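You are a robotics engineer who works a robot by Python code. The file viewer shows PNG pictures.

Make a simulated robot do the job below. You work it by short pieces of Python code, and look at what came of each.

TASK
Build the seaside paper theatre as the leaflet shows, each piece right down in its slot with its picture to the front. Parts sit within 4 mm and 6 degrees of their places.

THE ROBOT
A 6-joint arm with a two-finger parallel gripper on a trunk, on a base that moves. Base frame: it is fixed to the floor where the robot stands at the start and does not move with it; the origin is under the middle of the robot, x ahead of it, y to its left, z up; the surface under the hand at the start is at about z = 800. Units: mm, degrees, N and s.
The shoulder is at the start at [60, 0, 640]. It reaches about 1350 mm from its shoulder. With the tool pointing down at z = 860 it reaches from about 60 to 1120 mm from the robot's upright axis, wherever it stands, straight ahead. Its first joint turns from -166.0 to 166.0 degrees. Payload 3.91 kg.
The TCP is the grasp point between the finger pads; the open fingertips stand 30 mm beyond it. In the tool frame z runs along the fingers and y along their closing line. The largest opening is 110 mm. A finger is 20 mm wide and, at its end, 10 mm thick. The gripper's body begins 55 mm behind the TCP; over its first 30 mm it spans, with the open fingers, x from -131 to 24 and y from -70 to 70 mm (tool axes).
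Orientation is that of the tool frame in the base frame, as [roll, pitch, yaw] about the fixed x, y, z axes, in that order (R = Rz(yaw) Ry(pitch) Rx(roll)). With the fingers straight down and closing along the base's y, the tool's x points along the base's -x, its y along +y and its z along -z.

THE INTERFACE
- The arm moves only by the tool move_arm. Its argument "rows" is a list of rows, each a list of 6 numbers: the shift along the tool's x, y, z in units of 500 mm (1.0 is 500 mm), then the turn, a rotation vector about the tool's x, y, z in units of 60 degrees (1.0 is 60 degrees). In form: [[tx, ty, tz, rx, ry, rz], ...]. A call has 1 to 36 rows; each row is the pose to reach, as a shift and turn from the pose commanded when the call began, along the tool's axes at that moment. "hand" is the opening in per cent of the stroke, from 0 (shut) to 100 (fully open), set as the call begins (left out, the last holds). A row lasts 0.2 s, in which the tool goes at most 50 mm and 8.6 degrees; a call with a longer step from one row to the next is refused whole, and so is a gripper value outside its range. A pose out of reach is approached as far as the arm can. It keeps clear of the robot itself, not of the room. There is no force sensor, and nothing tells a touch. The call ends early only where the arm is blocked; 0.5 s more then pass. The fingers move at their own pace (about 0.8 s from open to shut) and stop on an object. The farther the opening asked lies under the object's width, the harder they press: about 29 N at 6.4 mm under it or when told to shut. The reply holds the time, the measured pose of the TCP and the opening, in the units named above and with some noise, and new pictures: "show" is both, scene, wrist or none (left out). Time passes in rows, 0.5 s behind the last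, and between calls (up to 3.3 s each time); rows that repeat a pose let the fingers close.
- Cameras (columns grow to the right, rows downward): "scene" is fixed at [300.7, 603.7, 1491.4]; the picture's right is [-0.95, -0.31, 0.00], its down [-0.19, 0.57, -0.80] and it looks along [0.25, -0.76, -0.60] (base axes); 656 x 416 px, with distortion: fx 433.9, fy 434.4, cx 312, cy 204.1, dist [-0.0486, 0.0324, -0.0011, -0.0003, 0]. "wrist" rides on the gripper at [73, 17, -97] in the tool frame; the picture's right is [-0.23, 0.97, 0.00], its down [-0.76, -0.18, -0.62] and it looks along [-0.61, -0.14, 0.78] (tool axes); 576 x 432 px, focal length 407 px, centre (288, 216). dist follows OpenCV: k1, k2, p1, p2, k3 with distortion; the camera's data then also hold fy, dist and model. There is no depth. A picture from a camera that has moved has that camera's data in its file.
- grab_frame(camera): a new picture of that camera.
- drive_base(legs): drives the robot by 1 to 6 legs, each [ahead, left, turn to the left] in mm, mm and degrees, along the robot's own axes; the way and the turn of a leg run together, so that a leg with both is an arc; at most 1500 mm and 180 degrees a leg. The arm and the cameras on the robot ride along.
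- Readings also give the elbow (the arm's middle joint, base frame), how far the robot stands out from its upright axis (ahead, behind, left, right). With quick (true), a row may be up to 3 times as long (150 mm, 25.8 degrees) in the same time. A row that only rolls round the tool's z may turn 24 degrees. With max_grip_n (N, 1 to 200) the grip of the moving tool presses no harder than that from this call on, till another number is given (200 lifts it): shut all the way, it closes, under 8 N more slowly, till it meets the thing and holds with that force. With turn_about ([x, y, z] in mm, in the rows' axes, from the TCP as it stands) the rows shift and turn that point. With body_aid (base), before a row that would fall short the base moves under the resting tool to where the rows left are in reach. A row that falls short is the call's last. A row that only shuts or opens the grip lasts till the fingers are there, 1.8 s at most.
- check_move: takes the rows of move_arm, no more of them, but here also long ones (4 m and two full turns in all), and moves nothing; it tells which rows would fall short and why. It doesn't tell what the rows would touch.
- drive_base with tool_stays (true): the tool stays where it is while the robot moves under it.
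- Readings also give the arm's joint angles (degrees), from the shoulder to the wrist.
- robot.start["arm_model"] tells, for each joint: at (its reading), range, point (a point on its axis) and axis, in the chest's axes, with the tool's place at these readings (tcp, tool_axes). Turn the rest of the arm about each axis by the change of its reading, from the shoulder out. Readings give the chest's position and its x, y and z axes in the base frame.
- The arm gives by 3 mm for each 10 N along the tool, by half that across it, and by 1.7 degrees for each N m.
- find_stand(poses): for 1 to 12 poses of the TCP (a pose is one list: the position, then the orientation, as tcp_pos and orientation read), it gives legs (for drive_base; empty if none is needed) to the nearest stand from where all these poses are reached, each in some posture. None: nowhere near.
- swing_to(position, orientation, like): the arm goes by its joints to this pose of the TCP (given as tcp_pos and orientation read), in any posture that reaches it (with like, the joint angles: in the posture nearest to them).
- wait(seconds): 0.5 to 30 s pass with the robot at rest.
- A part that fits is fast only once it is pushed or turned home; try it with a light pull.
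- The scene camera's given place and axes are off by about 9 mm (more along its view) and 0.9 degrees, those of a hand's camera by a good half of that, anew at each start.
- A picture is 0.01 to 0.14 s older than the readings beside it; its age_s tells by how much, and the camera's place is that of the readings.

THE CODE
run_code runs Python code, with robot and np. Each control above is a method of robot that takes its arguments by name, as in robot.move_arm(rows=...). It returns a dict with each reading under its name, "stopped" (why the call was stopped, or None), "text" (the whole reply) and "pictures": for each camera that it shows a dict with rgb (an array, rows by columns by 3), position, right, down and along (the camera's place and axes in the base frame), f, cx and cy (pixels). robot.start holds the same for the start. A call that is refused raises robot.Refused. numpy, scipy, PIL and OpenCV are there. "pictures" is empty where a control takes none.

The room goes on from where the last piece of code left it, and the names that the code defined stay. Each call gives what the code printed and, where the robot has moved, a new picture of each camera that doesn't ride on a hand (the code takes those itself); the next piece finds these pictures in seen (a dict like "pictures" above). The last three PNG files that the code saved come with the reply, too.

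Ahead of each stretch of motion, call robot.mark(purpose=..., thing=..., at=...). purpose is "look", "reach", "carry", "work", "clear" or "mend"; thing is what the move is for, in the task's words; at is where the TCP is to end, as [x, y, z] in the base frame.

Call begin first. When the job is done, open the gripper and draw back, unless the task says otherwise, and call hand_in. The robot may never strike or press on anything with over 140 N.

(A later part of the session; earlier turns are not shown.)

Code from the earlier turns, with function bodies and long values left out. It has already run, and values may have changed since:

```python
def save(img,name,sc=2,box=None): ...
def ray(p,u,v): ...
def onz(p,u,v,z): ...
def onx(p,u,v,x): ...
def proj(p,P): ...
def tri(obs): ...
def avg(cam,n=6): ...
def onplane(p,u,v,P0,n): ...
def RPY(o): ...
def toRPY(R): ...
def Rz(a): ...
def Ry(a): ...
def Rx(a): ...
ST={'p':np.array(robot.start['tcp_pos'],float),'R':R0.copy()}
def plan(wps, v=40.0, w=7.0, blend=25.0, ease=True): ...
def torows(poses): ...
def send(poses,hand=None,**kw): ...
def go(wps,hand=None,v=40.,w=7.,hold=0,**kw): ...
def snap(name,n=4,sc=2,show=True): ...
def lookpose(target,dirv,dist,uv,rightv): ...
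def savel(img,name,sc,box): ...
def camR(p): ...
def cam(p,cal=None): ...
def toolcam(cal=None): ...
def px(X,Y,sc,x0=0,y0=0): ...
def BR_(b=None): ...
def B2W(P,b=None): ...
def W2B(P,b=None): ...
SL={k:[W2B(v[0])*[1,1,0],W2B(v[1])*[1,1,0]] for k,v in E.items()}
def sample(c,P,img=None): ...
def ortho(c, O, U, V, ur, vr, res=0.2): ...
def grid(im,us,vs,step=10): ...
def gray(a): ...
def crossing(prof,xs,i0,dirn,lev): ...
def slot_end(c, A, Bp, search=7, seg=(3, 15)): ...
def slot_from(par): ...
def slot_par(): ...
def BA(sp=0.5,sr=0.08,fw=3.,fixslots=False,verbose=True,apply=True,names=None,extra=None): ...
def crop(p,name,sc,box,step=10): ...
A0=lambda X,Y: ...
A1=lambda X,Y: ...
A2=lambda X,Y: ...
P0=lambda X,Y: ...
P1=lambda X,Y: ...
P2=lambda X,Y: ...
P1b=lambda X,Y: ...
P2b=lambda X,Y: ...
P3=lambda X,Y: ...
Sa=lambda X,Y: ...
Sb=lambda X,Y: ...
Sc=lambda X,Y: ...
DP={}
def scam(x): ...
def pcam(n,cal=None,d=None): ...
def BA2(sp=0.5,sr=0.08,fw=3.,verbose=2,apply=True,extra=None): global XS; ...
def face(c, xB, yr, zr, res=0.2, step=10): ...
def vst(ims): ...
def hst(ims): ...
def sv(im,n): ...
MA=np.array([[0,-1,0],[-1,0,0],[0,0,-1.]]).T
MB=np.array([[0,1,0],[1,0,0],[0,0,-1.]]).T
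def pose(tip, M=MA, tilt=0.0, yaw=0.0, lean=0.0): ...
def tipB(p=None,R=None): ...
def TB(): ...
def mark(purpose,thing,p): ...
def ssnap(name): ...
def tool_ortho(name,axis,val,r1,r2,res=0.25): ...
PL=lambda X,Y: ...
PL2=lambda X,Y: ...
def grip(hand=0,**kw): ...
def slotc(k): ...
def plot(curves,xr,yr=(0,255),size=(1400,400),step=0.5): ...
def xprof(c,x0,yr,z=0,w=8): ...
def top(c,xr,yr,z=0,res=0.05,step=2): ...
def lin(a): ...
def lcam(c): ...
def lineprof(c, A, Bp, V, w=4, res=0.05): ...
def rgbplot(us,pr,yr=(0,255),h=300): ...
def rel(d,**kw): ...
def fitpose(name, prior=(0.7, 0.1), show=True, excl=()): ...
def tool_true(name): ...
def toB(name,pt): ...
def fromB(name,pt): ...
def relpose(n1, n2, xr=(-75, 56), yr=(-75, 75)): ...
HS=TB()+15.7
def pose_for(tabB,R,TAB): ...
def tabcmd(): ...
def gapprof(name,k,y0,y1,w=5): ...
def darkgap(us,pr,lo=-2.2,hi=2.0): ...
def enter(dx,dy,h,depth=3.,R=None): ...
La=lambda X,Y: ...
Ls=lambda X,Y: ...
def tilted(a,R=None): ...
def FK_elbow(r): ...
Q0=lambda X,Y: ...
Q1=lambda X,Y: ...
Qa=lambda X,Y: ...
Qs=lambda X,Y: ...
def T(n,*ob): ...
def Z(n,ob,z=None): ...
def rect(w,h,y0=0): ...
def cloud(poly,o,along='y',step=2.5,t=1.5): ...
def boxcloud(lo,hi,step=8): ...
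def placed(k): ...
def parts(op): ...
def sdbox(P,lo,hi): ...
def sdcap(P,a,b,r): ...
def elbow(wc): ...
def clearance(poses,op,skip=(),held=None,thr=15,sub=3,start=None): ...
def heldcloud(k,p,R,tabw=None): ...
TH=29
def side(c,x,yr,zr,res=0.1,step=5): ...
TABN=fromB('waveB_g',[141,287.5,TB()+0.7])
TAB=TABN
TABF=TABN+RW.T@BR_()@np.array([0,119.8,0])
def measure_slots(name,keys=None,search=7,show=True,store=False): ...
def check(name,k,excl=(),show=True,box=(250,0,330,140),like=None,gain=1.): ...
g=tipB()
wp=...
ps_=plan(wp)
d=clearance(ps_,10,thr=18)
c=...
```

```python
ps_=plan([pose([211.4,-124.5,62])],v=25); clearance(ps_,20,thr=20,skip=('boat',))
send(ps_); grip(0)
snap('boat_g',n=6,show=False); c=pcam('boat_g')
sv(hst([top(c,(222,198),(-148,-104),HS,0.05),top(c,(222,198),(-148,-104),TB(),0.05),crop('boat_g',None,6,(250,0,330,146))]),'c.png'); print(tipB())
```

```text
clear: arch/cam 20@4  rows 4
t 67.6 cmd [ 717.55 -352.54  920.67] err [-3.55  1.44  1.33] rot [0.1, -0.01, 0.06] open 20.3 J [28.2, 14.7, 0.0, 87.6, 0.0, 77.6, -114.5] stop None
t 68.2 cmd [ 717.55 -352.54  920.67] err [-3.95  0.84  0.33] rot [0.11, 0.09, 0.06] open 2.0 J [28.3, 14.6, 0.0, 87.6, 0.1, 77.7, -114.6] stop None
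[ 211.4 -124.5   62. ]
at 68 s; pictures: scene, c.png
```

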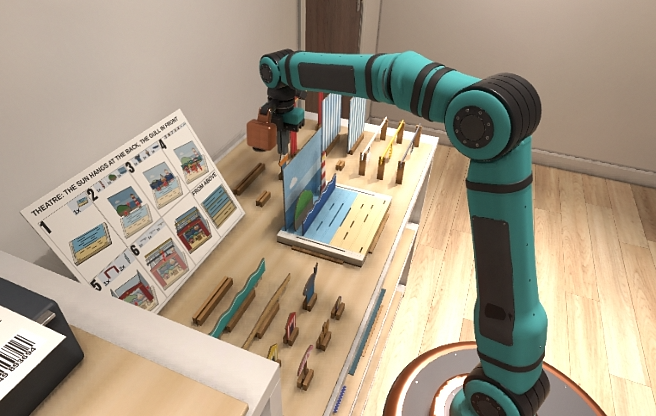

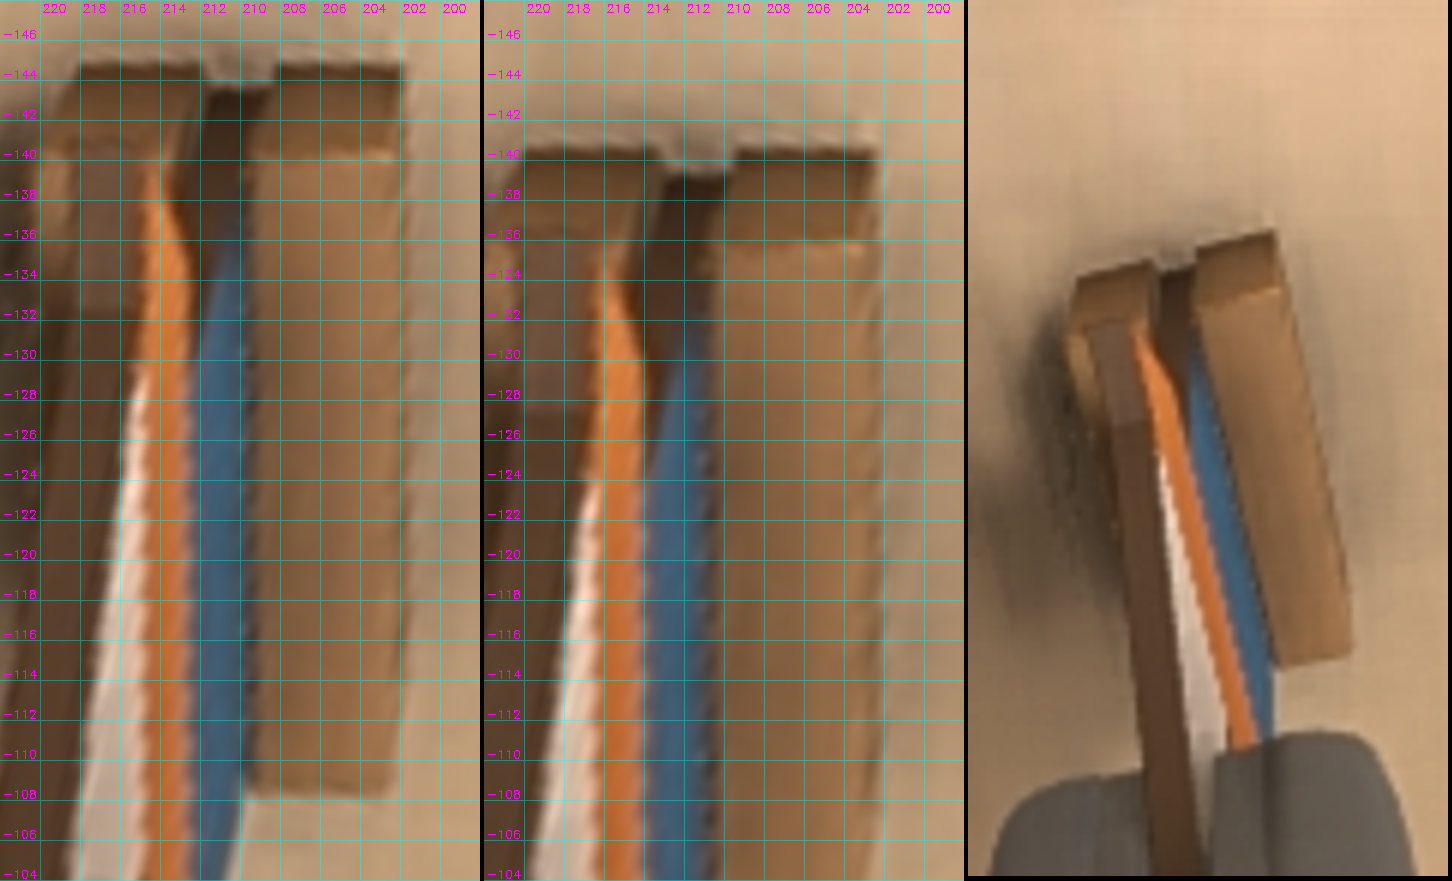

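```python
def settab(name,y,x=None,dz=0.,ty=0.3):
    global TAB
    T_=fromB(name,[tipB()[0] if x is None else x,y,TB()+dz]); T_[1]=ty; TAB=T_; print('TAB',TAB)
def hover(name,k,excl,half,yr=None,sgn=1,ygap=None):
    check(name,k,excl,show=False)
    s=slotc(k); c=pcam(name); t=toB(name,TAB); cp=W2B(c['position']); print('camera',cp)
    y0=s[1]-sgn*half
    if ygap:
        us,pr=gapprof(name,k,*ygap)
        if sgn<0: pr=pr[::-1]
        u=darkgap(us,pr); print('gap',np.round(u,2),'-> offset',round(sgn*(u[1]-u[0]-t[2]*17/cp[2]-0.15),2),'pose offset',round(t[0]-s[0],2))
    print('predicted near corner on z=0:',cp[1]+(t[1]-sgn*half-cp[1])*cp[2]/(cp[2]-t[2]),'slot end',SL[k][0 if sgn>0 else 1][1])
    im,us,vs=ortho(c,B2W([0,0,0]),BR_()[:,0],BR_()[:,1],(s[0]+sgn*9,s[0]-sgn*7),(y0-sgn*8,y0+sgn*min(2*half+6,34)),0.045)
    sv(hst([grid(im*1.2,us,vs,2),crop(name,None,2,(100,0,576,300))]),'c.png')
settab('boat_g',-124.4); RA=ST['R'].copy(); s=slotc('boat'); t=tabcmd()
held=heldcloud('boat',ST['p'],ST['R'],30)
wp=[(*pose_for(t+[0,0,24],RA,TAB),18),pose_for([195,-146,48],RA,TAB),pose_for([60,-158,50],RA,TAB),(*pose_for([12,-140,40],RA,TAB),32),pose_for([20,-40,16],RA,TAB),(*pose_for([s[0]+1.3,s[1],3],RA,TAB),10)]
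ps_=plan(wp); d=clearance(ps_,3,skip=('boat',),held=held,thr=18)
mark('carry','boat',pose_for([s[0],s[1],-17.5],RA,TAB)[0])
if d>1:
    send(ps_)
    EX=['sky','hill','light','waveB']
    hover('boat_h','boat',EX,15,ygap=(-34,-16))
```

```text
TAB [ -0.1    0.3  113.39]
  clear: table/held 2@1, base/held 3@14, sky/body 7@14, waveB/held 18@14  rows 14
t 71.4 cmd [ 541.3  -240.23  945.06] err [-2.5  -0.67  0.84] rot [0.11, 0.09, 0.06] open 2.0 J [26.7, -5.4, 0.0, 108.7, 0.0, 76.8, -112.9] stop None
boat_h n 10 rms 0.15 dev(B) [ 0.33 -0.    0.56] rot(B) [0.11 0.22 0.01]
tab now [ 27.75 -23.68   3.57] cmd [ 27.86 -23.9    3.  ] slot [ 26.56 -23.9    0.  ]
camera [ 10.88 -99.33 223.3 ]
gap [-1.82 -0.32] -> offset 1.08 pose offset 1.19
predicted near corner on z=0: -37.69729198030661 slot end -39.15720235857142
at 71 s; pictures: scene, c.png
```

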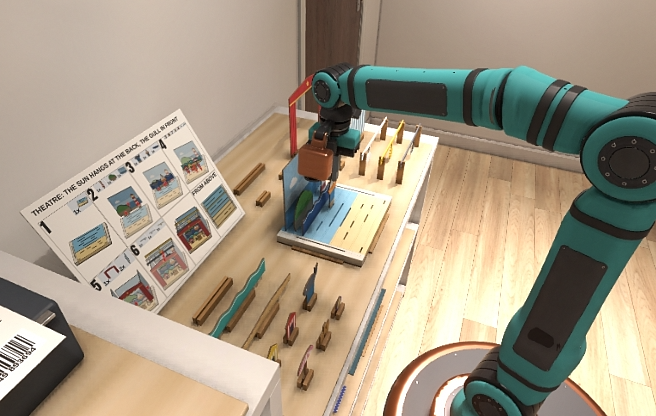

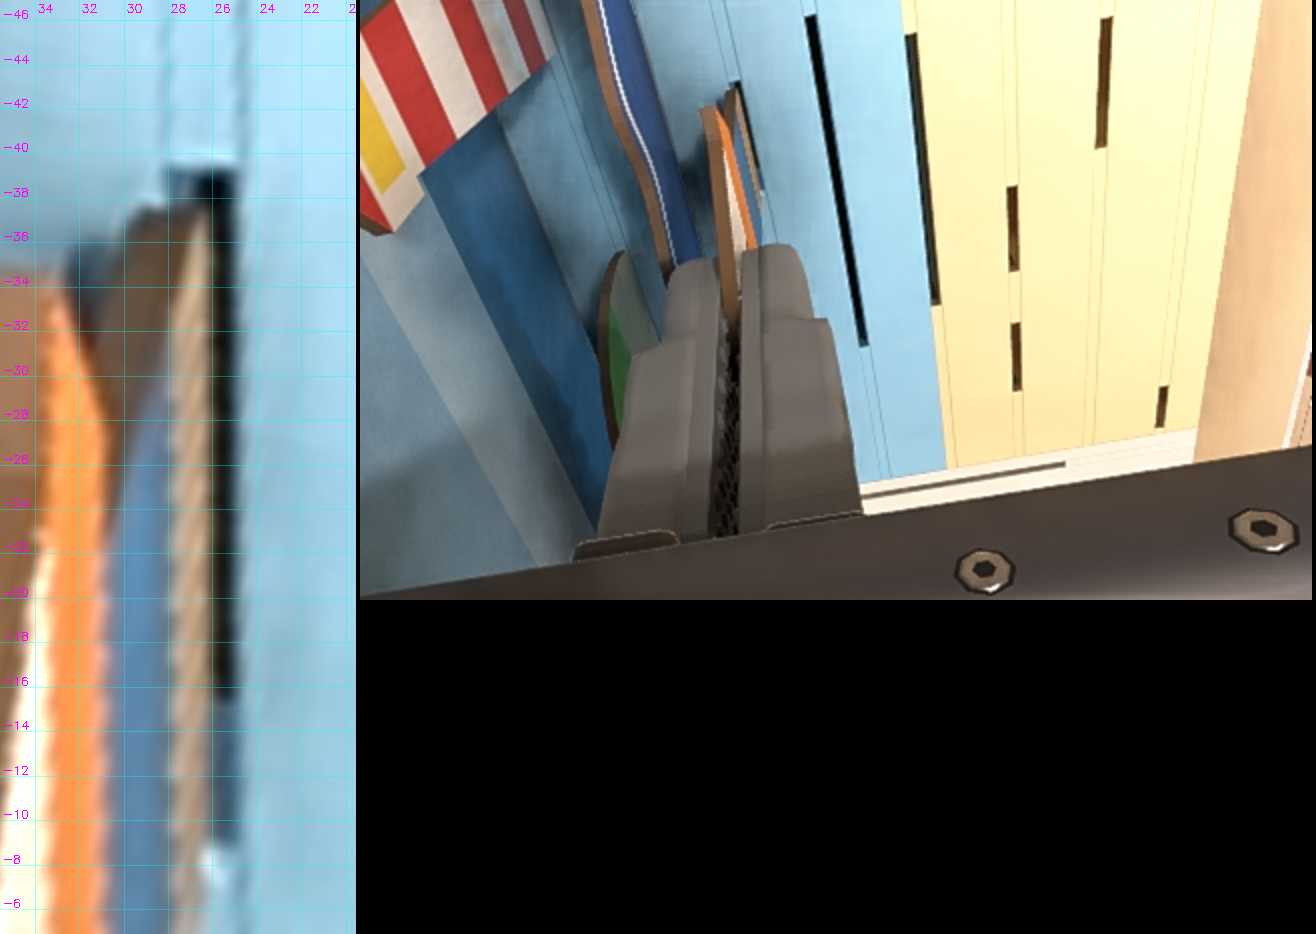

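```python
enter(-1.25,-0.25,3.6,depth=3.2)
check('boat_h2','boat',EX,like='boat_h',box=(255,20,335,135))
```

```text
t 73.0 cmd [ 540.04 -240.4   938.26] err [-2.54  0.3   0.64] rot [0.11, 0.09, 0.06] open 2.0 J [26.7, -5.3, 0.0, 109.4, 0.0, 76.1, -112.9] stop None
boat_h2 n 9 rms 0.17 dev(B) [0.69 0.53 0.31] rot(B) [0.12 0.19 0.04]
tab now [ 26.94 -23.39  -3.48] cmd [ 26.61 -24.15  -3.8 ] slot [ 26.56 -23.9    0.  ]
at 73 s; pictures: scene, a.png
```

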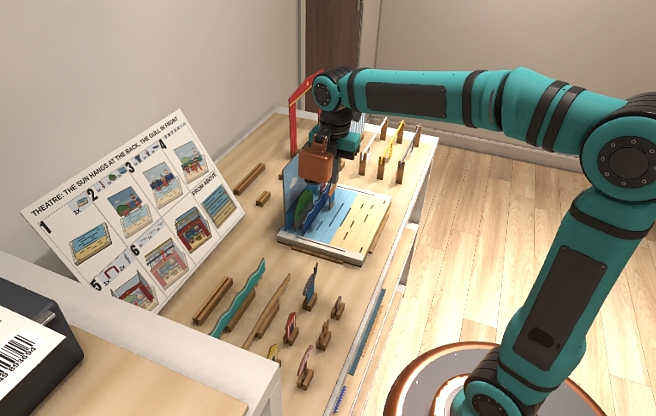

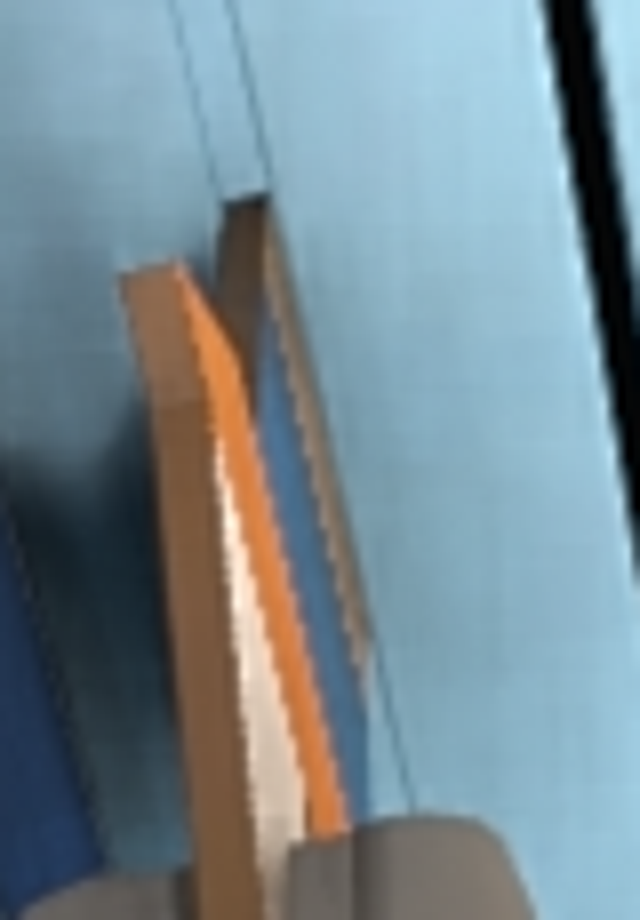

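```python
def seat(name,k,like,total=-20.0,dx=0.,dy=0.,box=(255,20,335,135),show=True):
    t=toB(like,TAB); rel([dx,dy,total-t[2]],v=7)
    check(name,k,EX,like=like,box=box,show=show); z=toB(name,TAB)[2]
    return z
z=seat('boat_h3','boat','boat_h2',dx=-0.1,dy=-0.2)
assert z<-16
placed('boat'); EX.append('boat'); g=tipB()
wp=[(*pose([g[0],g[1],104]),30),pose([10,40,125]),pose([-37,255,100]),(*pose([-39,272,76]),22)]
ps_=plan(wp); d=clearance(ps_,20,thr=15)
if d>2:
    mark('clear','boat',pose([g[0],g[1],104])[0])
    grip(18)
    mark('reach','whale',pose([-39,272,35])[0])
    send(ps_)
    snap('whale_a',n=5,show=False); c=pcam('whale_a')
    sv(hst([top(c,(-26,-52),(244,296),HS,0.06),top(c,(-26,-52),(244,296),57,0.06),crop('whale_a',None,3,(180,0,400,290))]),'c.png'); print(tipB())
```

```text
t 74.1 cmd [ 539.93 -240.59  921.75] err [-2.33  2.19  3.45] rot [0.1, -0.01, 0.06] open 2.0 J [26.7, -5.2, 0.0, 110.7, 0.1, 74.4, -112.9] stop None
boat_h3 n 9 rms 0.13 dev(B) [0.43 1.26 2.82] rot(B) [-0.04  0.11  0.08]
tab now [ 26.73 -23.17 -17.5 ] cmd [ 26.51 -24.35 -20.32] slot [ 26.56 -23.9    0.  ]
  clear: sky/body 8@1, boat/tip+ 8@2, boat/fing+ 8@1, boat/tip- 8@3, boat/fing- 9@1, waveB/tip- 14@1  rows 12
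t 74.7 cmd [ 539.93 -240.59  921.75] err [-3.23  0.59  0.05] rot [0.11, 0.09, -0.04] open 19.9 J [26.8, -5.1, 0.0, 110.9, 0.1, 74.3, -113.0] stop None
t 78.4 cmd [493.72  59.54 934.67] err [-3.32  1.26  0.33] rot [0.11, 0.09, -0.04] open 19.9 J [-8.0, -15.1, 0.0, 118.6, 0.1, 76.6, -78.3] stop None
[-39. 272.  76.]
at 78 s; pictures: scene, a.png, c.png
```

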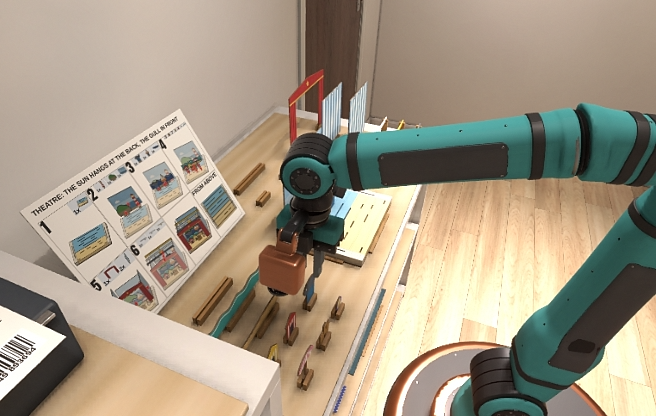

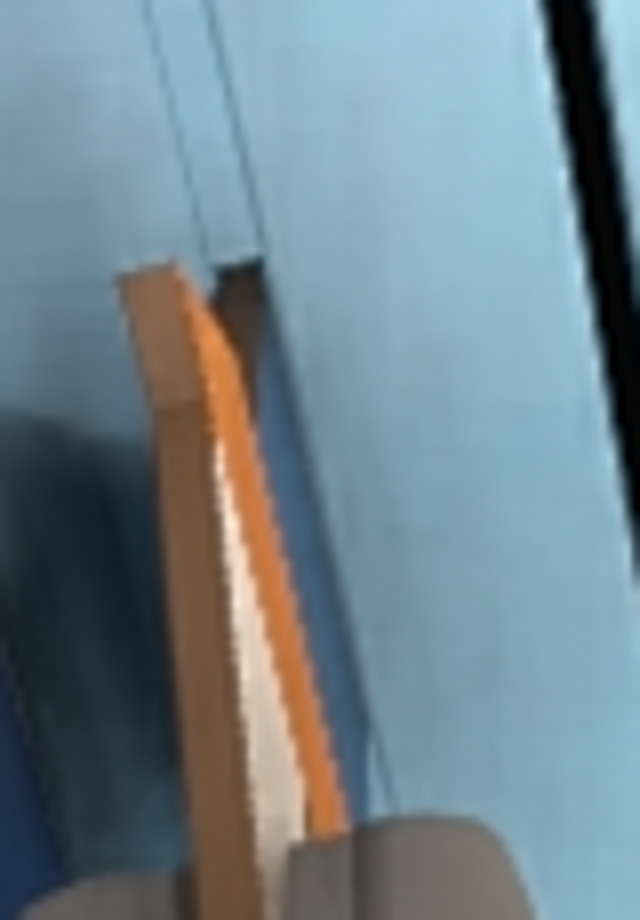

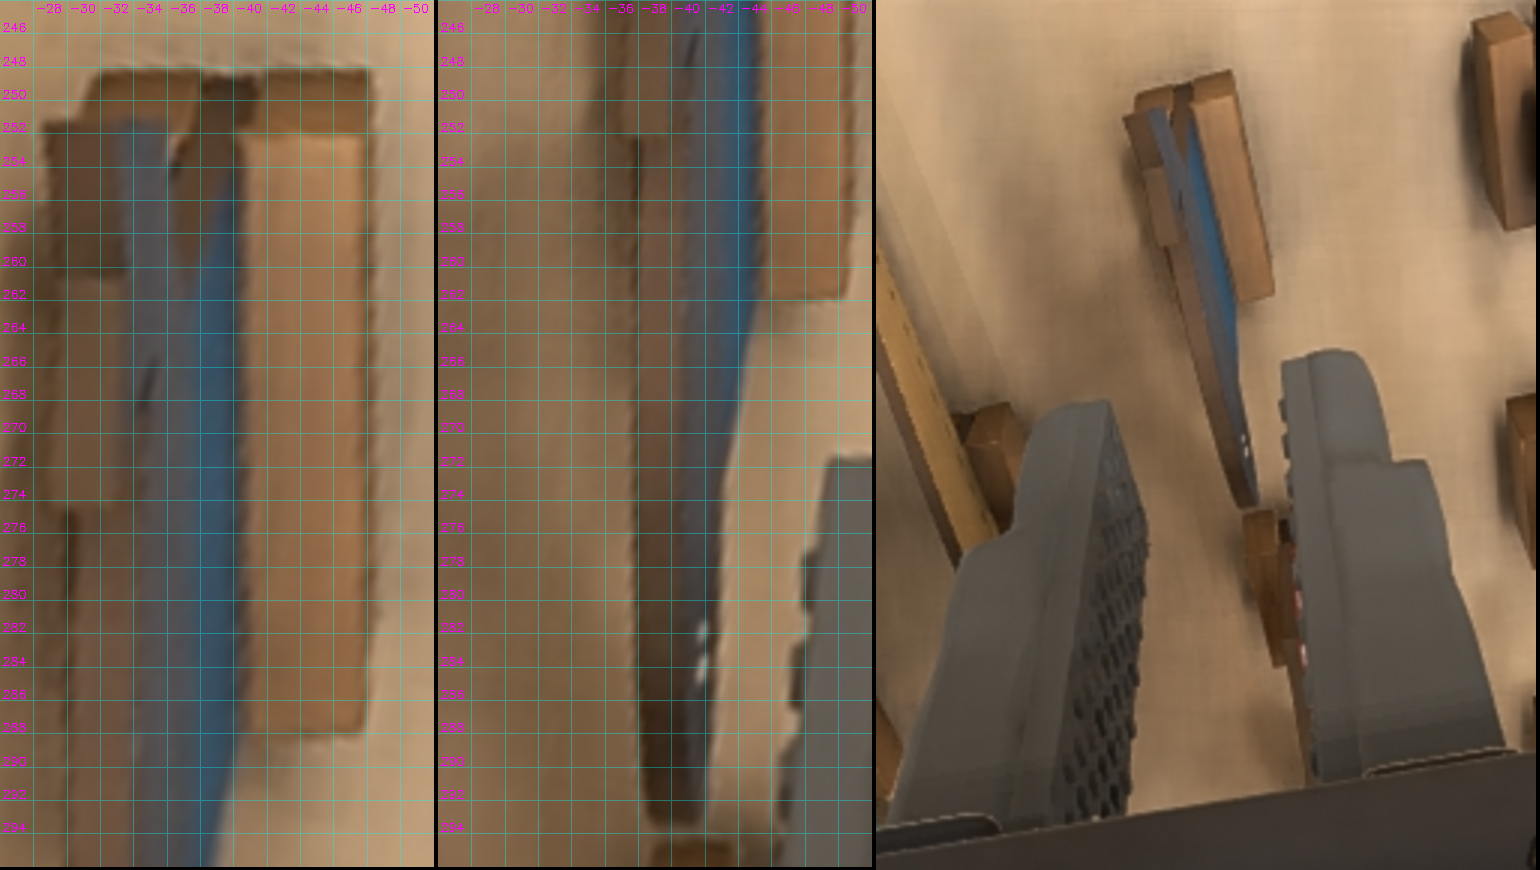

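```python
def pick(k,x,y,z,M=MA,xr=12,yr=(-24,24),yc=None):
    ps_=plan([pose([x,y,z],M)],v=25); d=clearance(ps_,20,thr=12,skip=(k,))
    assert d>2
    send(ps_); grip(0)
    snap(k+'_g',n=6,show=False); c=pcam(k+'_g'); yc=y if yc is None else yc; sg=1 if M is MA else -1
    sv(hst([top(c,(x+sg*xr,x-sg*xr),(yc+sg*yr[0],yc+sg*yr[1]),HS,0.05),top(c,(x+sg*xr,x-sg*xr),(yc+sg*yr[0],yc+sg*yr[1]),TB(),0.05),crop(k+'_g',None,6,(250,0,330,146))]),'c.png'); print(tipB())
pick('whale',-38.8,272,35,yc=270)
```

```text
clear: all > 12  rows 4
t 79.7 cmd [493.92  59.53 893.67] err [-2.22  0.37  0.03] rot [0.11, 0.09, -0.04] open 19.9 J [-7.9, -14.2, 0.0, 122.2, 0.1, 72.0, -78.4] stop None
t 80.3 cmd [493.92  59.53 893.67] err [-2.72  0.37 -0.17] rot [0.23, 0.39, -0.04] open 2.1 J [-7.9, -14.1, 0.0, 122.2, 0.2, 72.2, -78.5] stop None
[-38.8 272.   35. ]
at 80 s; pictures: scene, c.png
```

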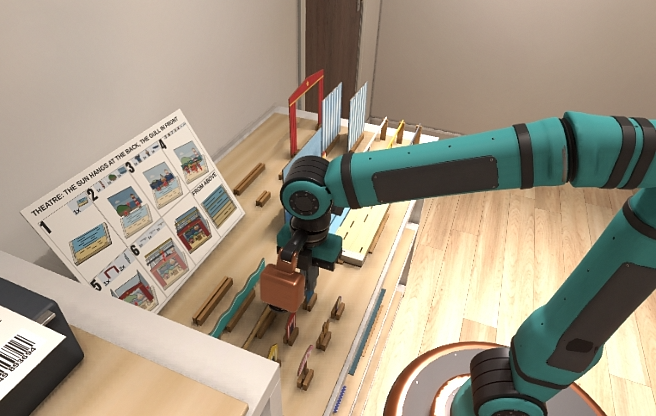

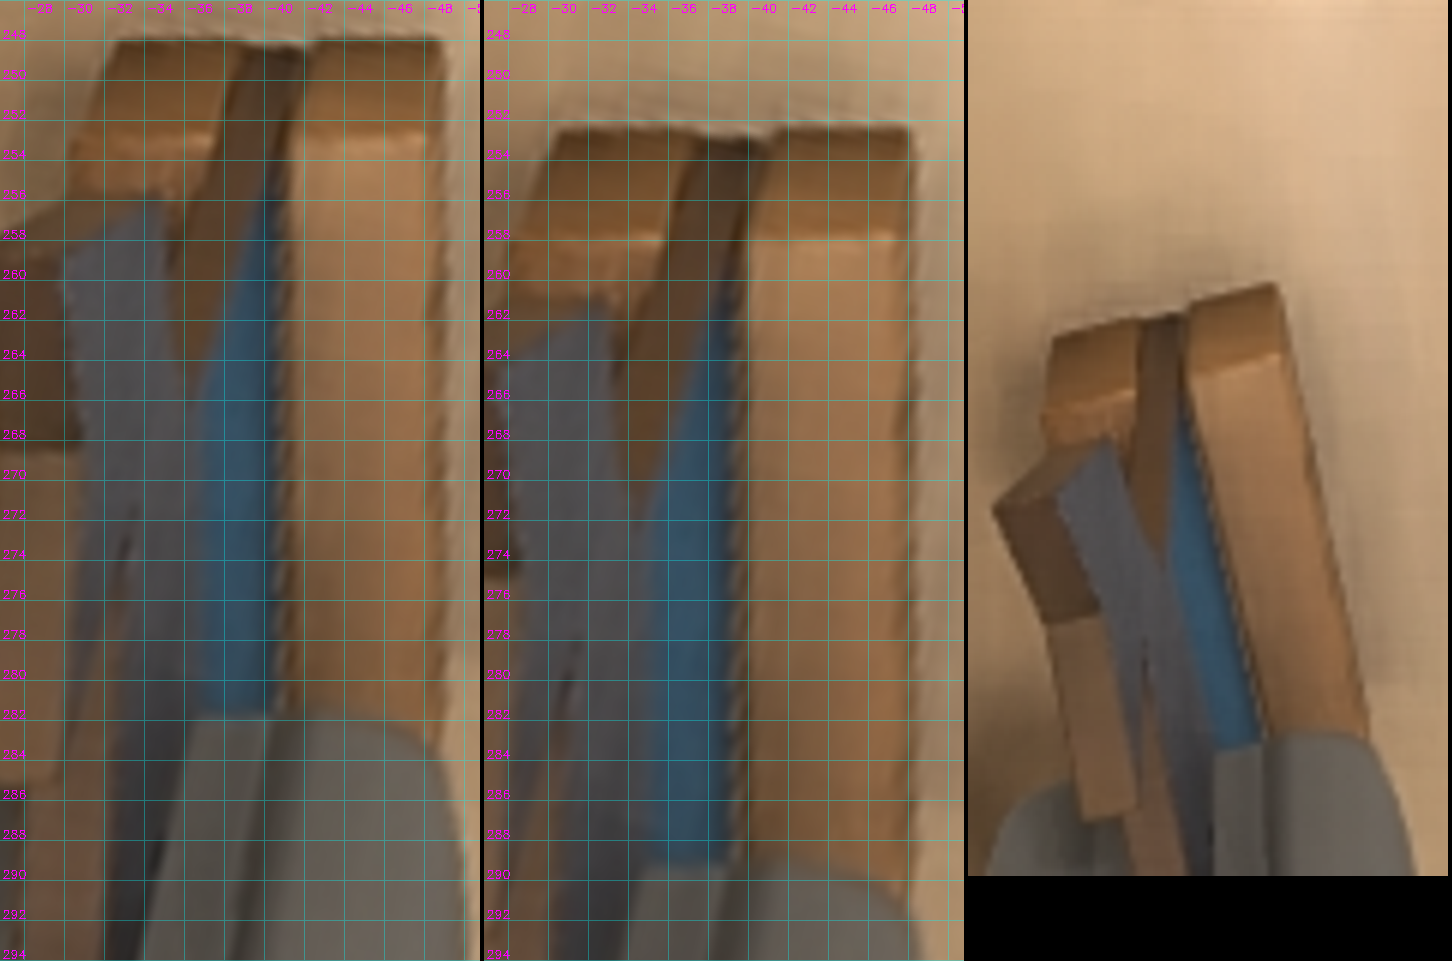

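```python
def carry(k,thing,tabw,mids,off=1.3,h=3.,dy=0.,R=None,TABh=None,run=True):
    global held
    R0_=ST['R'].copy(); R=R0_ if R is None else R; s=slotc(k); t=tabcmd()
    held=heldcloud(k,ST['p'],ST['R'],tabw)
    wp=[(*pose_for(t+[0,0,23],R0_,TAB),18)]+[(*pose_for(m[:3],R0_ if i==0 else R,TAB),*(m[3:4])) for i,m in enumerate(mids)]
    wp.append((*pose_for([s[0]+off,s[1]+dy,h],R,TAB if TABh is None else TABh),10))
    ps_=plan(wp); d=clearance(ps_,3,skip=(k,'table'),held=held,thr=15)
    assert d>1
    if run: mark('carry',thing,pose_for([s[0],s[1],-17.5],R0_,TAB)[0]); send(ps_)
settab('whale_g',270.65)
carry('whale','whale',36,[(-36,250,22),(18,72,16)])
hover('whale_h','whale',EX,18,ygap=(46,64))
```

```text
TAB [ 1.35  0.3  86.39]
  clear: base/held 3@11, sky/body 7@11, waveB/tip- 10@11  rows 11
t 83.0 cmd [ 546.74 -157.01  918.06] err [-2.54 -1.49  1.44] rot [-0.11, -0.09, 0.16] open 2.1 J [18.1, -7.6, 0.0, 113.8, 0.0, 73.6, -104.3] stop None
whale_h n 5 rms 0.16 dev(B) [ 0.05 -1.27  0.1 ] rot(B) [-0.11 -0.14 -0.03]
tab now [28.09 56.6   3.1 ] cmd [27.83 58.04  3.  ] slot [26.53 58.04  0.  ]
camera [  9.84 -16.77 196.02]
gap [-1.74  0.16] -> offset 1.48 pose offset 1.56
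predicted near corner on z=0: 39.48739258524999 slot end 39.829184257826896
at 83 s; pictures: scene, c.png
```

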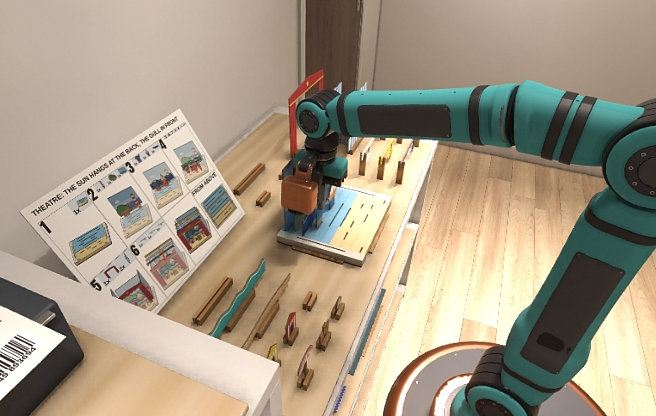

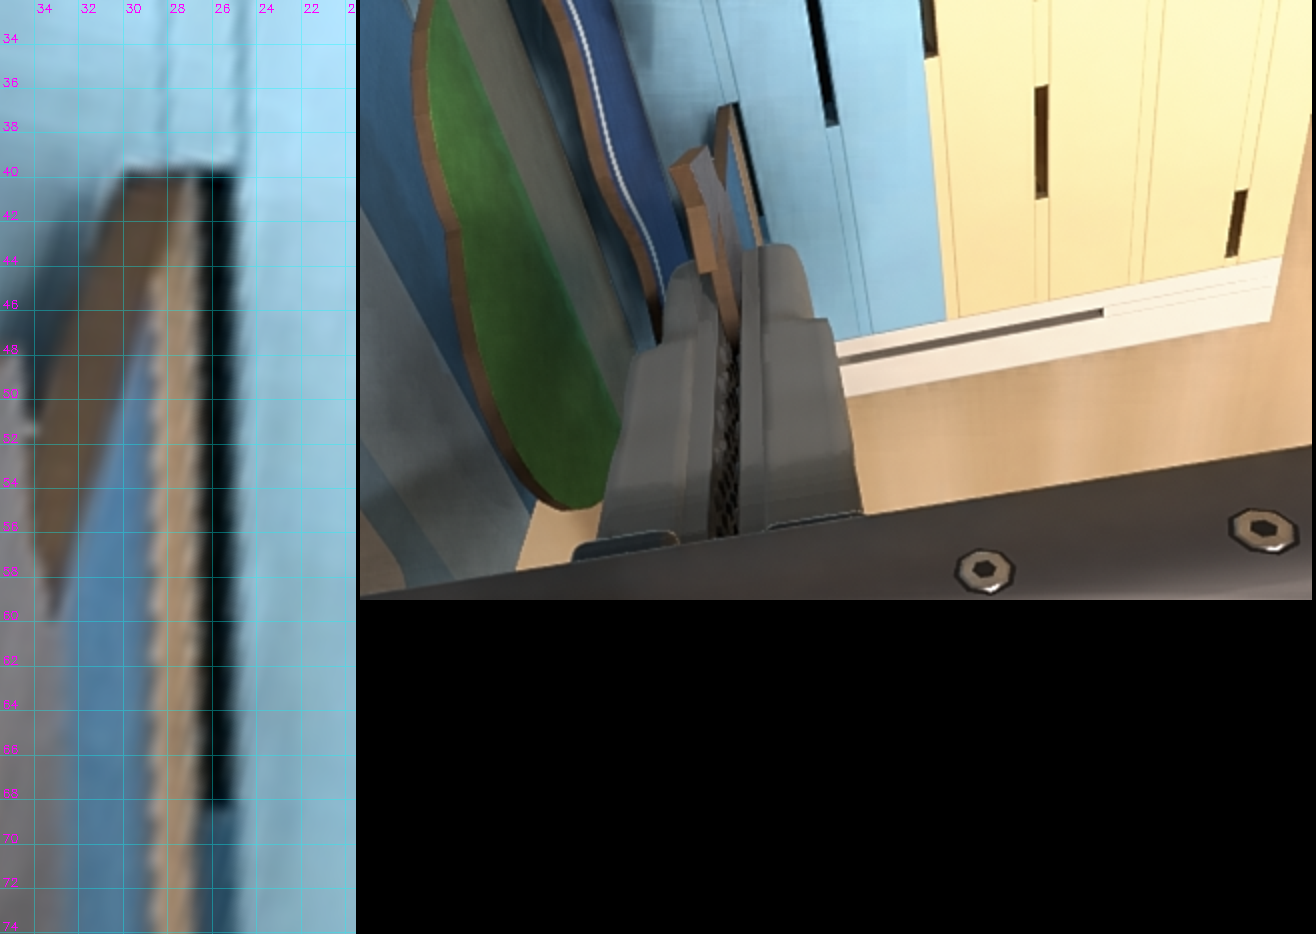

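```python
enter(-1.62,1.25,3.1,depth=3.2)
check('whale_h2','whale',EX,like='whale_h',box=(255,20,335,135))
```

```text
t 84.3 cmd [ 545.21 -155.66  911.76] err [-2.71  0.56  0.84] rot [-0.29, 0.12, 0.06] open 2.1 J [17.7, -7.6, 0.0, 114.5, -0.3, 73.0, -103.9] stop None
whale_h2 n 5 rms 0.10 dev(B) [ 0.49 -0.24 -0.17] rot(B) [-0.1  -0.01  0.04]
tab now [26.71 58.9  -3.47] cmd [26.21 59.29 -3.3 ] slot [26.53 58.04  0.  ]
at 84 s; pictures: scene, a.png
```

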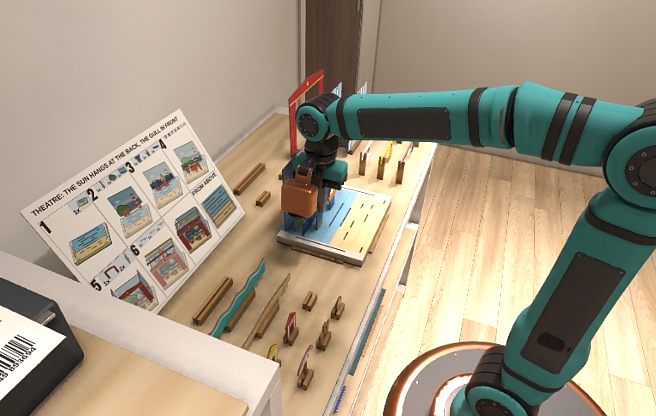

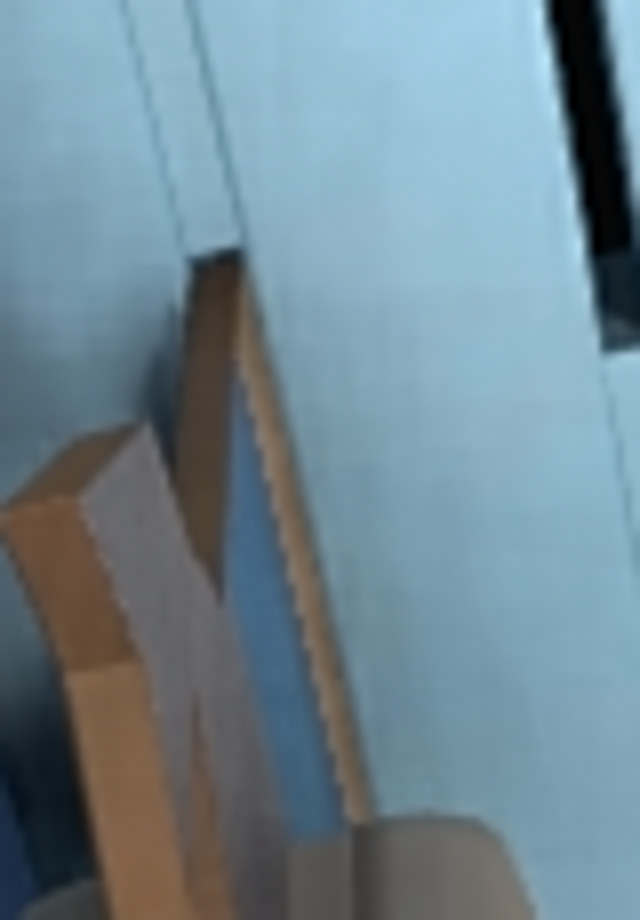

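```python
z=seat('whale_h3','whale','whale_h2',dy=-0.5,show=False)
assert z<-16
placed('whale'); EX.append('whale'); g=tipB()
wp=[(*pose([g[0],g[1],72]),28),pose([15,150,100],yaw=-28),pose([35,260,115],yaw=-90),pose([75,350,80],MB,yaw=15),(*pose([81,359,45],MB),20)]
ps_=plan(wp,w=8.3); ps_+=[ps_[-1]]*0; d=clearance(ps_,11,thr=15); print(robot.check_move(rows=torows(ps_))['text'])
if d>2:
    mark('clear','whale',pose([g[0],g[1],72])[0])
    grip(10)
    mark('reach','green wave',pose([81,359,12],MB)[0])
    send(ps_[:3]); send(ps_[3:],hand=18)
    snap('waveG_a',n=5,show=False); c=pcam('waveG_a')
    sv(hst([top(c,(68,94),(404,350),HS,0.06),top(c,(68,94),(404,350),33,0.06),crop('waveG_a',None,3,(180,0,400,290))]),'c.png'); print(tipB())
```

```text
t 85.4 cmd [ 545.18 -156.16  895.24] err [-2.68  0.36  1.46] rot [-0.1, 0.01, 0.16] open 2.1 J [17.9, -7.3, 0.0, 115.8, 0.0, 71.3, -104.2] stop None
whale_h3 n 4 rms 0.12 dev(B) [ 0.32 -0.07  1.51] rot(B) [-0.06 -0.01 -0.  ]
tab now [ 26.55  58.64 -18.31] cmd [ 26.21  58.79 -19.83] slot [26.53 58.04  0.  ]
  clear: whale/tip- 4@1, whale/fing- 4@1, whale/tip+ 4@1, whale/fing+ 4@1, waveB/tip- 5@1, sky/body 8@1, waveB/fing- 11@1, waveG/tip- 11@25, waveG/tip+ 11@25  rows 25
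would fall short: row 25 (row 25: joint 6 at its end (1 is at the shoulder); short by 2.0 mm and 79.0 degrees; another posture of the arm reaches the last pose; with body_aid the robot looks for a place from which the rows are in reach)
t 86.0 cmd [ 545.18 -156.16  895.24] err [-2.68  1.46 -0.34] rot [-0.0, -0.0, 0.16] open 11.2 J [17.9, -7.2, 0.0, 115.9, 0.0, 71.1, -104.1] stop None
t 87.2 cmd [ 543.63 -131.12  938.43] err [-0.93  0.82 -0.53] rot [-0.12, -0.08, -0.08] open 11.2 J [15.2, -8.9, 0.0, 113.0, -0.1, 75.7, -93.6] stop None
t 92.2 cmd [619.17 138.48 903.67] err [-2.27  2.02  0.43] rot [-0.21, -0.09, 0.06] open 20.2 J [-14.2, -1.1, 0.0, 108.8, -0.2, 72.1, 107.9] stop None
[ 81. 359.  45.]
at 92 s; pictures: scene, c.png
```

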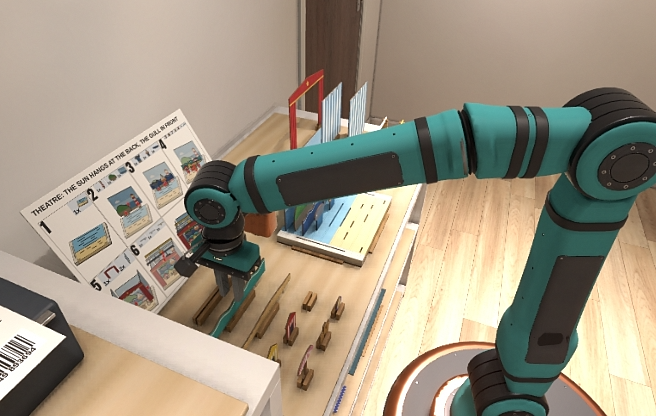

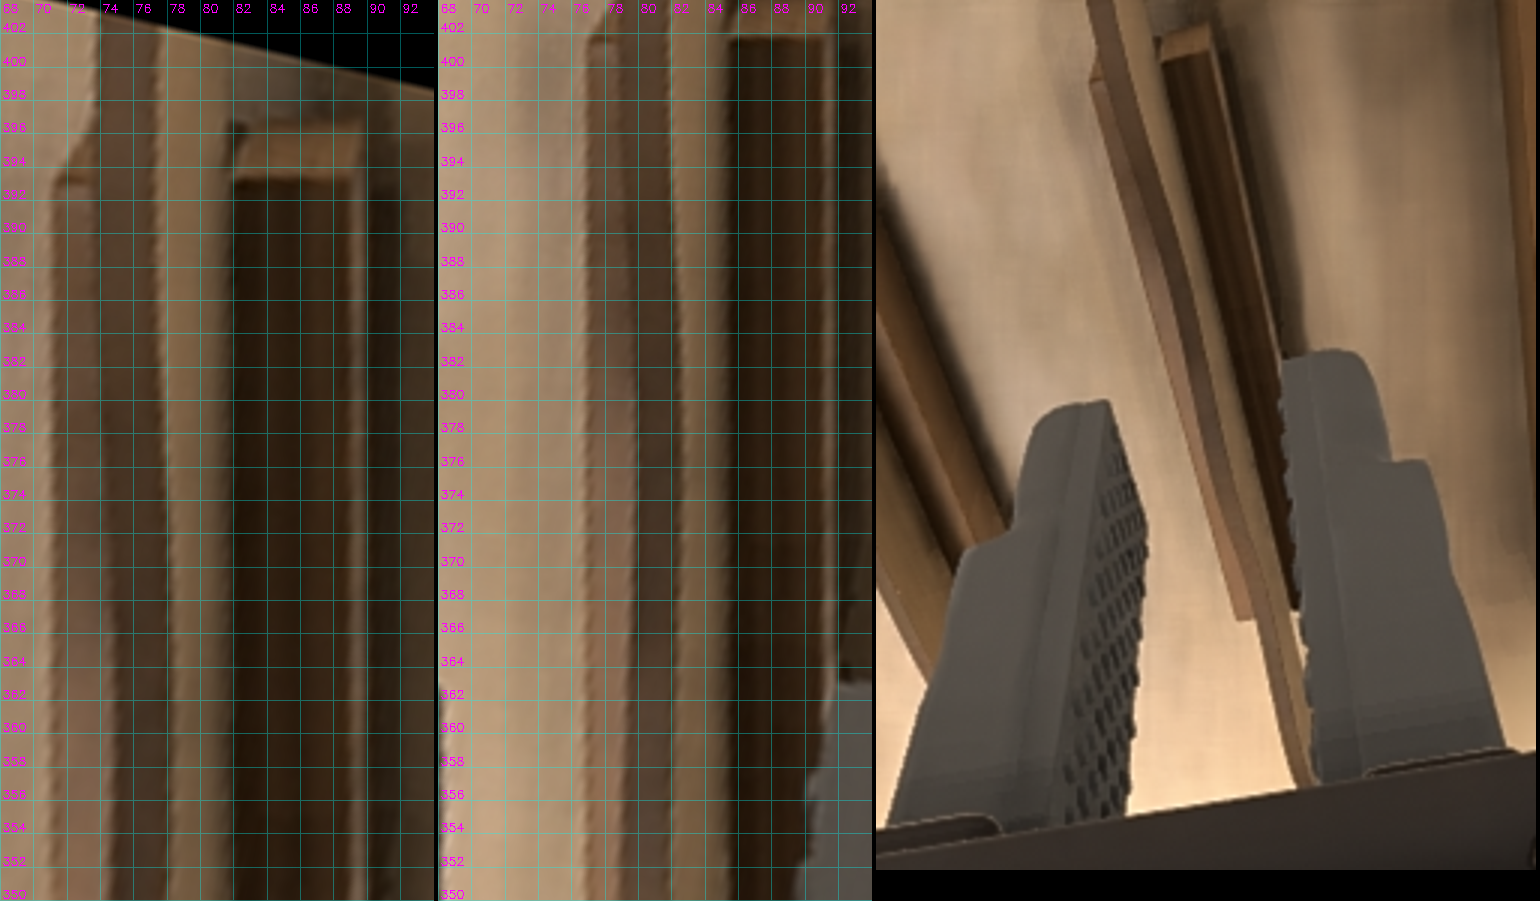

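```python
pick('waveG',80.0,359,11,MB,yc=385,yr=(-20,28))
```

```text
clear: all > 12  rows 3
t 93.2 cmd [618.17 138.54 869.67] err [-3.17  1.26 -0.97] rot [-0.1, 0.01, 0.16] open 20.2 J [-14.2, -0.3, 0.0, 111.7, -0.2, 68.4, 107.9] stop None
t 93.8 cmd [618.17 138.54 869.67] err [-3.27  1.26 -1.17] rot [-0.2, 0.01, 0.16] open 1.6 J [-14.2, -0.3, 0.0, 111.7, -0.2, 68.4, 107.9] stop None
[ 80. 359.  11.]
at 94 s; pictures: scene, c.png
```

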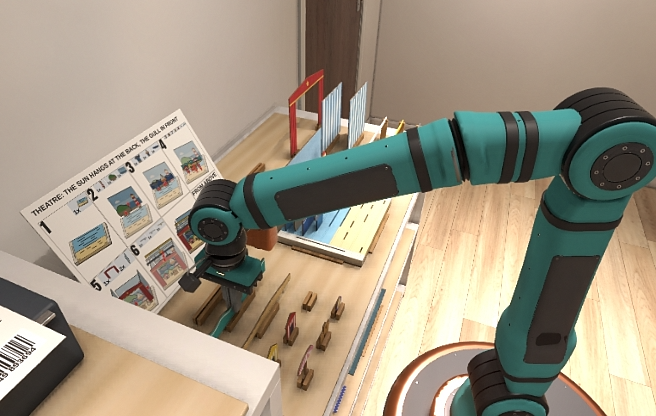

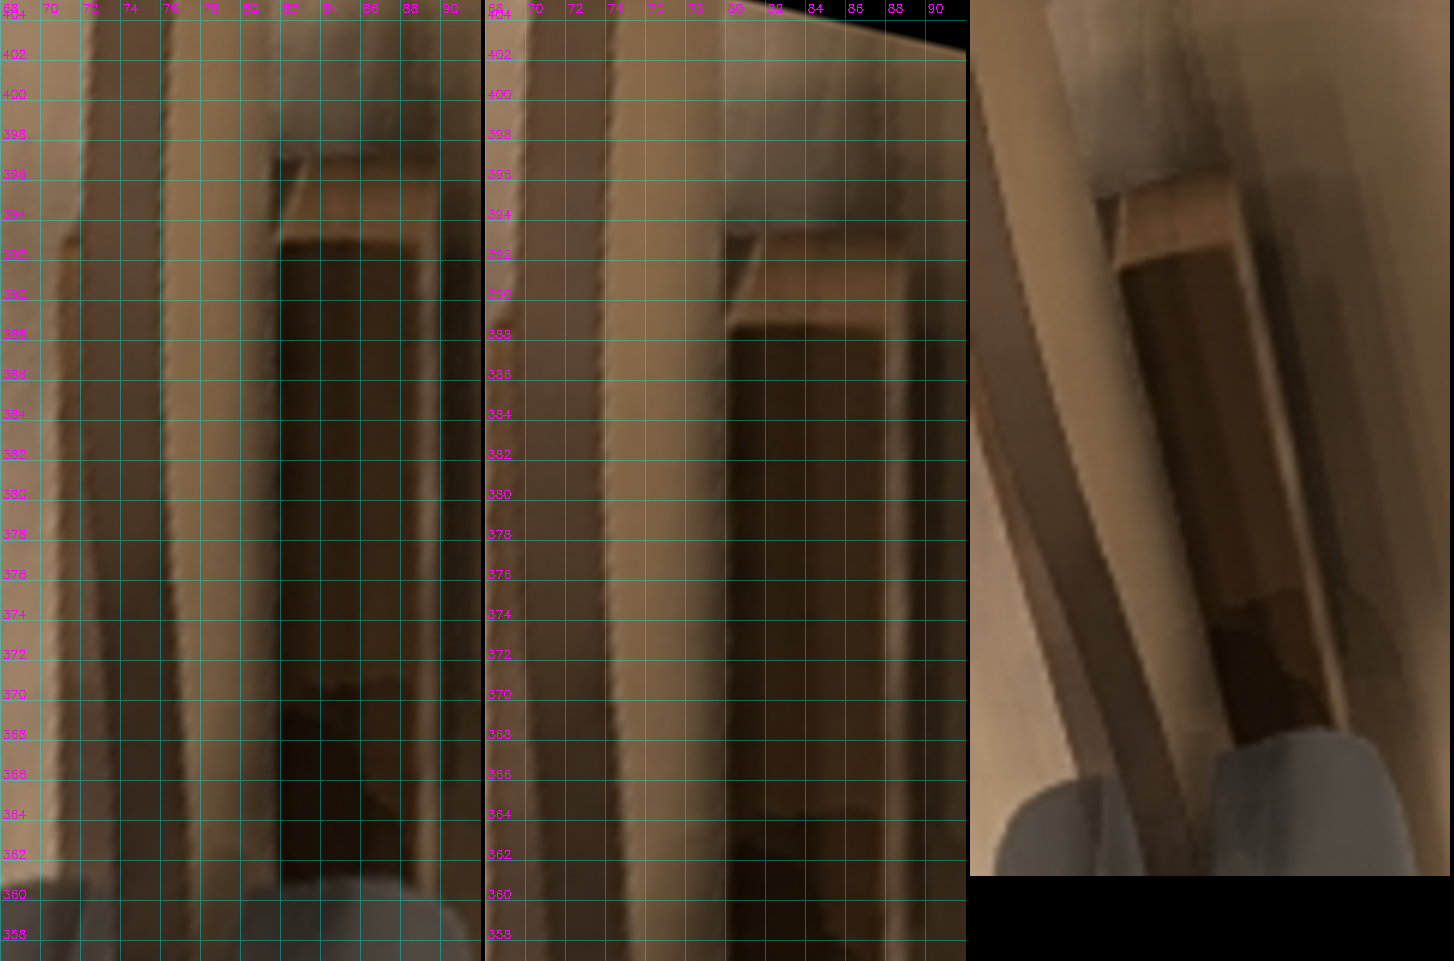

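```python
settab('waveG_g',343.55,dz=1.2); RB=ST['R'].copy(); TABC=TAB.copy(); TABN=TAB+[49.8,0,0]; TABF=TAB-[49.8,0,0]
Rt=tilted(-2,RB)
carry('waveG','green wave',100,[(70,335,36),(5,265,34),(-4,20,16,40)],off=-1.3,dy=50.4-1.6,R=Rt,TABh=TABN)
TAB=TABN
check('waveG_h','waveG',EX,show=False); print('far',toB('waveG_h',TABF))
def hview(name,k,yend,sgn,ygap):
    s=slotc(k); c=pcam(name); t=toB(name,TAB); cp=W2B(c['position']); print('camera',cp)
    us,pr=lineprof(lcam(c),B2W([s[0],ygap[0],0]),B2W([s[0],ygap[1],0]),sgn*BR_()[:,0],5)
    u=darkgap(us,pr); print('gap',np.round(u,2),'-> offset',round(sgn*(u[1]-u[0]-t[2]*17/cp[2]-0.15),2),'pose offset',round(t[0]-s[0],2))
    print('predicted corner on z=0:',cp[1]+(t[1]-cp[1])*cp[2]/(cp[2]-t[2]),'slot end',yend)
    im,us_,vs=ortho(c,B2W([0,0,0]),BR_()[:,0],BR_()[:,1],(s[0]+sgn*9,s[0]-sgn*7),(yend-sgn*8,yend+sgn*30),0.045)
    sv(hst([grid(im*1.3,us_,vs,2),vst([crop(name,None,2,(100,0,576,280)),plot([(us,pr[:,i]) for i in range(3)],(-5,5),(0,150),(950,260),0.5)])]),'c.png')
hview('waveG_h','waveG',SL['waveG'][1][1],-1,(26,42))
```

```text
TAB [-15.45   0.3   61.19]
  clear: base/held 2@15, whale/fing+ 7@15, whale/tip+ 11@15, boat/tip+ 11@15, dune/held 12@5, boat/fing+ 12@15  rows 15
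t 97.3 cmd [ 518.84 -198.09  894.03] err [-3.64  0.59 -0.03] rot [-0.11, -0.09, 0.17] open 1.6 J [22.7, -8.5, 0.0, 117.2, -2.1, 70.4, 71.6] stop None
waveG_h n 8 rms 0.27 dev(B) [-0.97  1.17  0.64] rot(B) [ 0.16 -0.22  0.1 ]
tab now [ 2.48 50.1   3.73] cmd [ 3.28 48.76  3.  ] slot [ 4.58 -0.04  0.  ]
far [  2.64 -49.44   6.93]
camera [ 19.52  96.27 170.01]
gap [-1.75 -0.15] -> offset -1.08 pose offset -2.1
predicted corner on z=0: 49.06961735172905 slot end 50.09685318916962
at 97 s; pictures: scene, c.png
```

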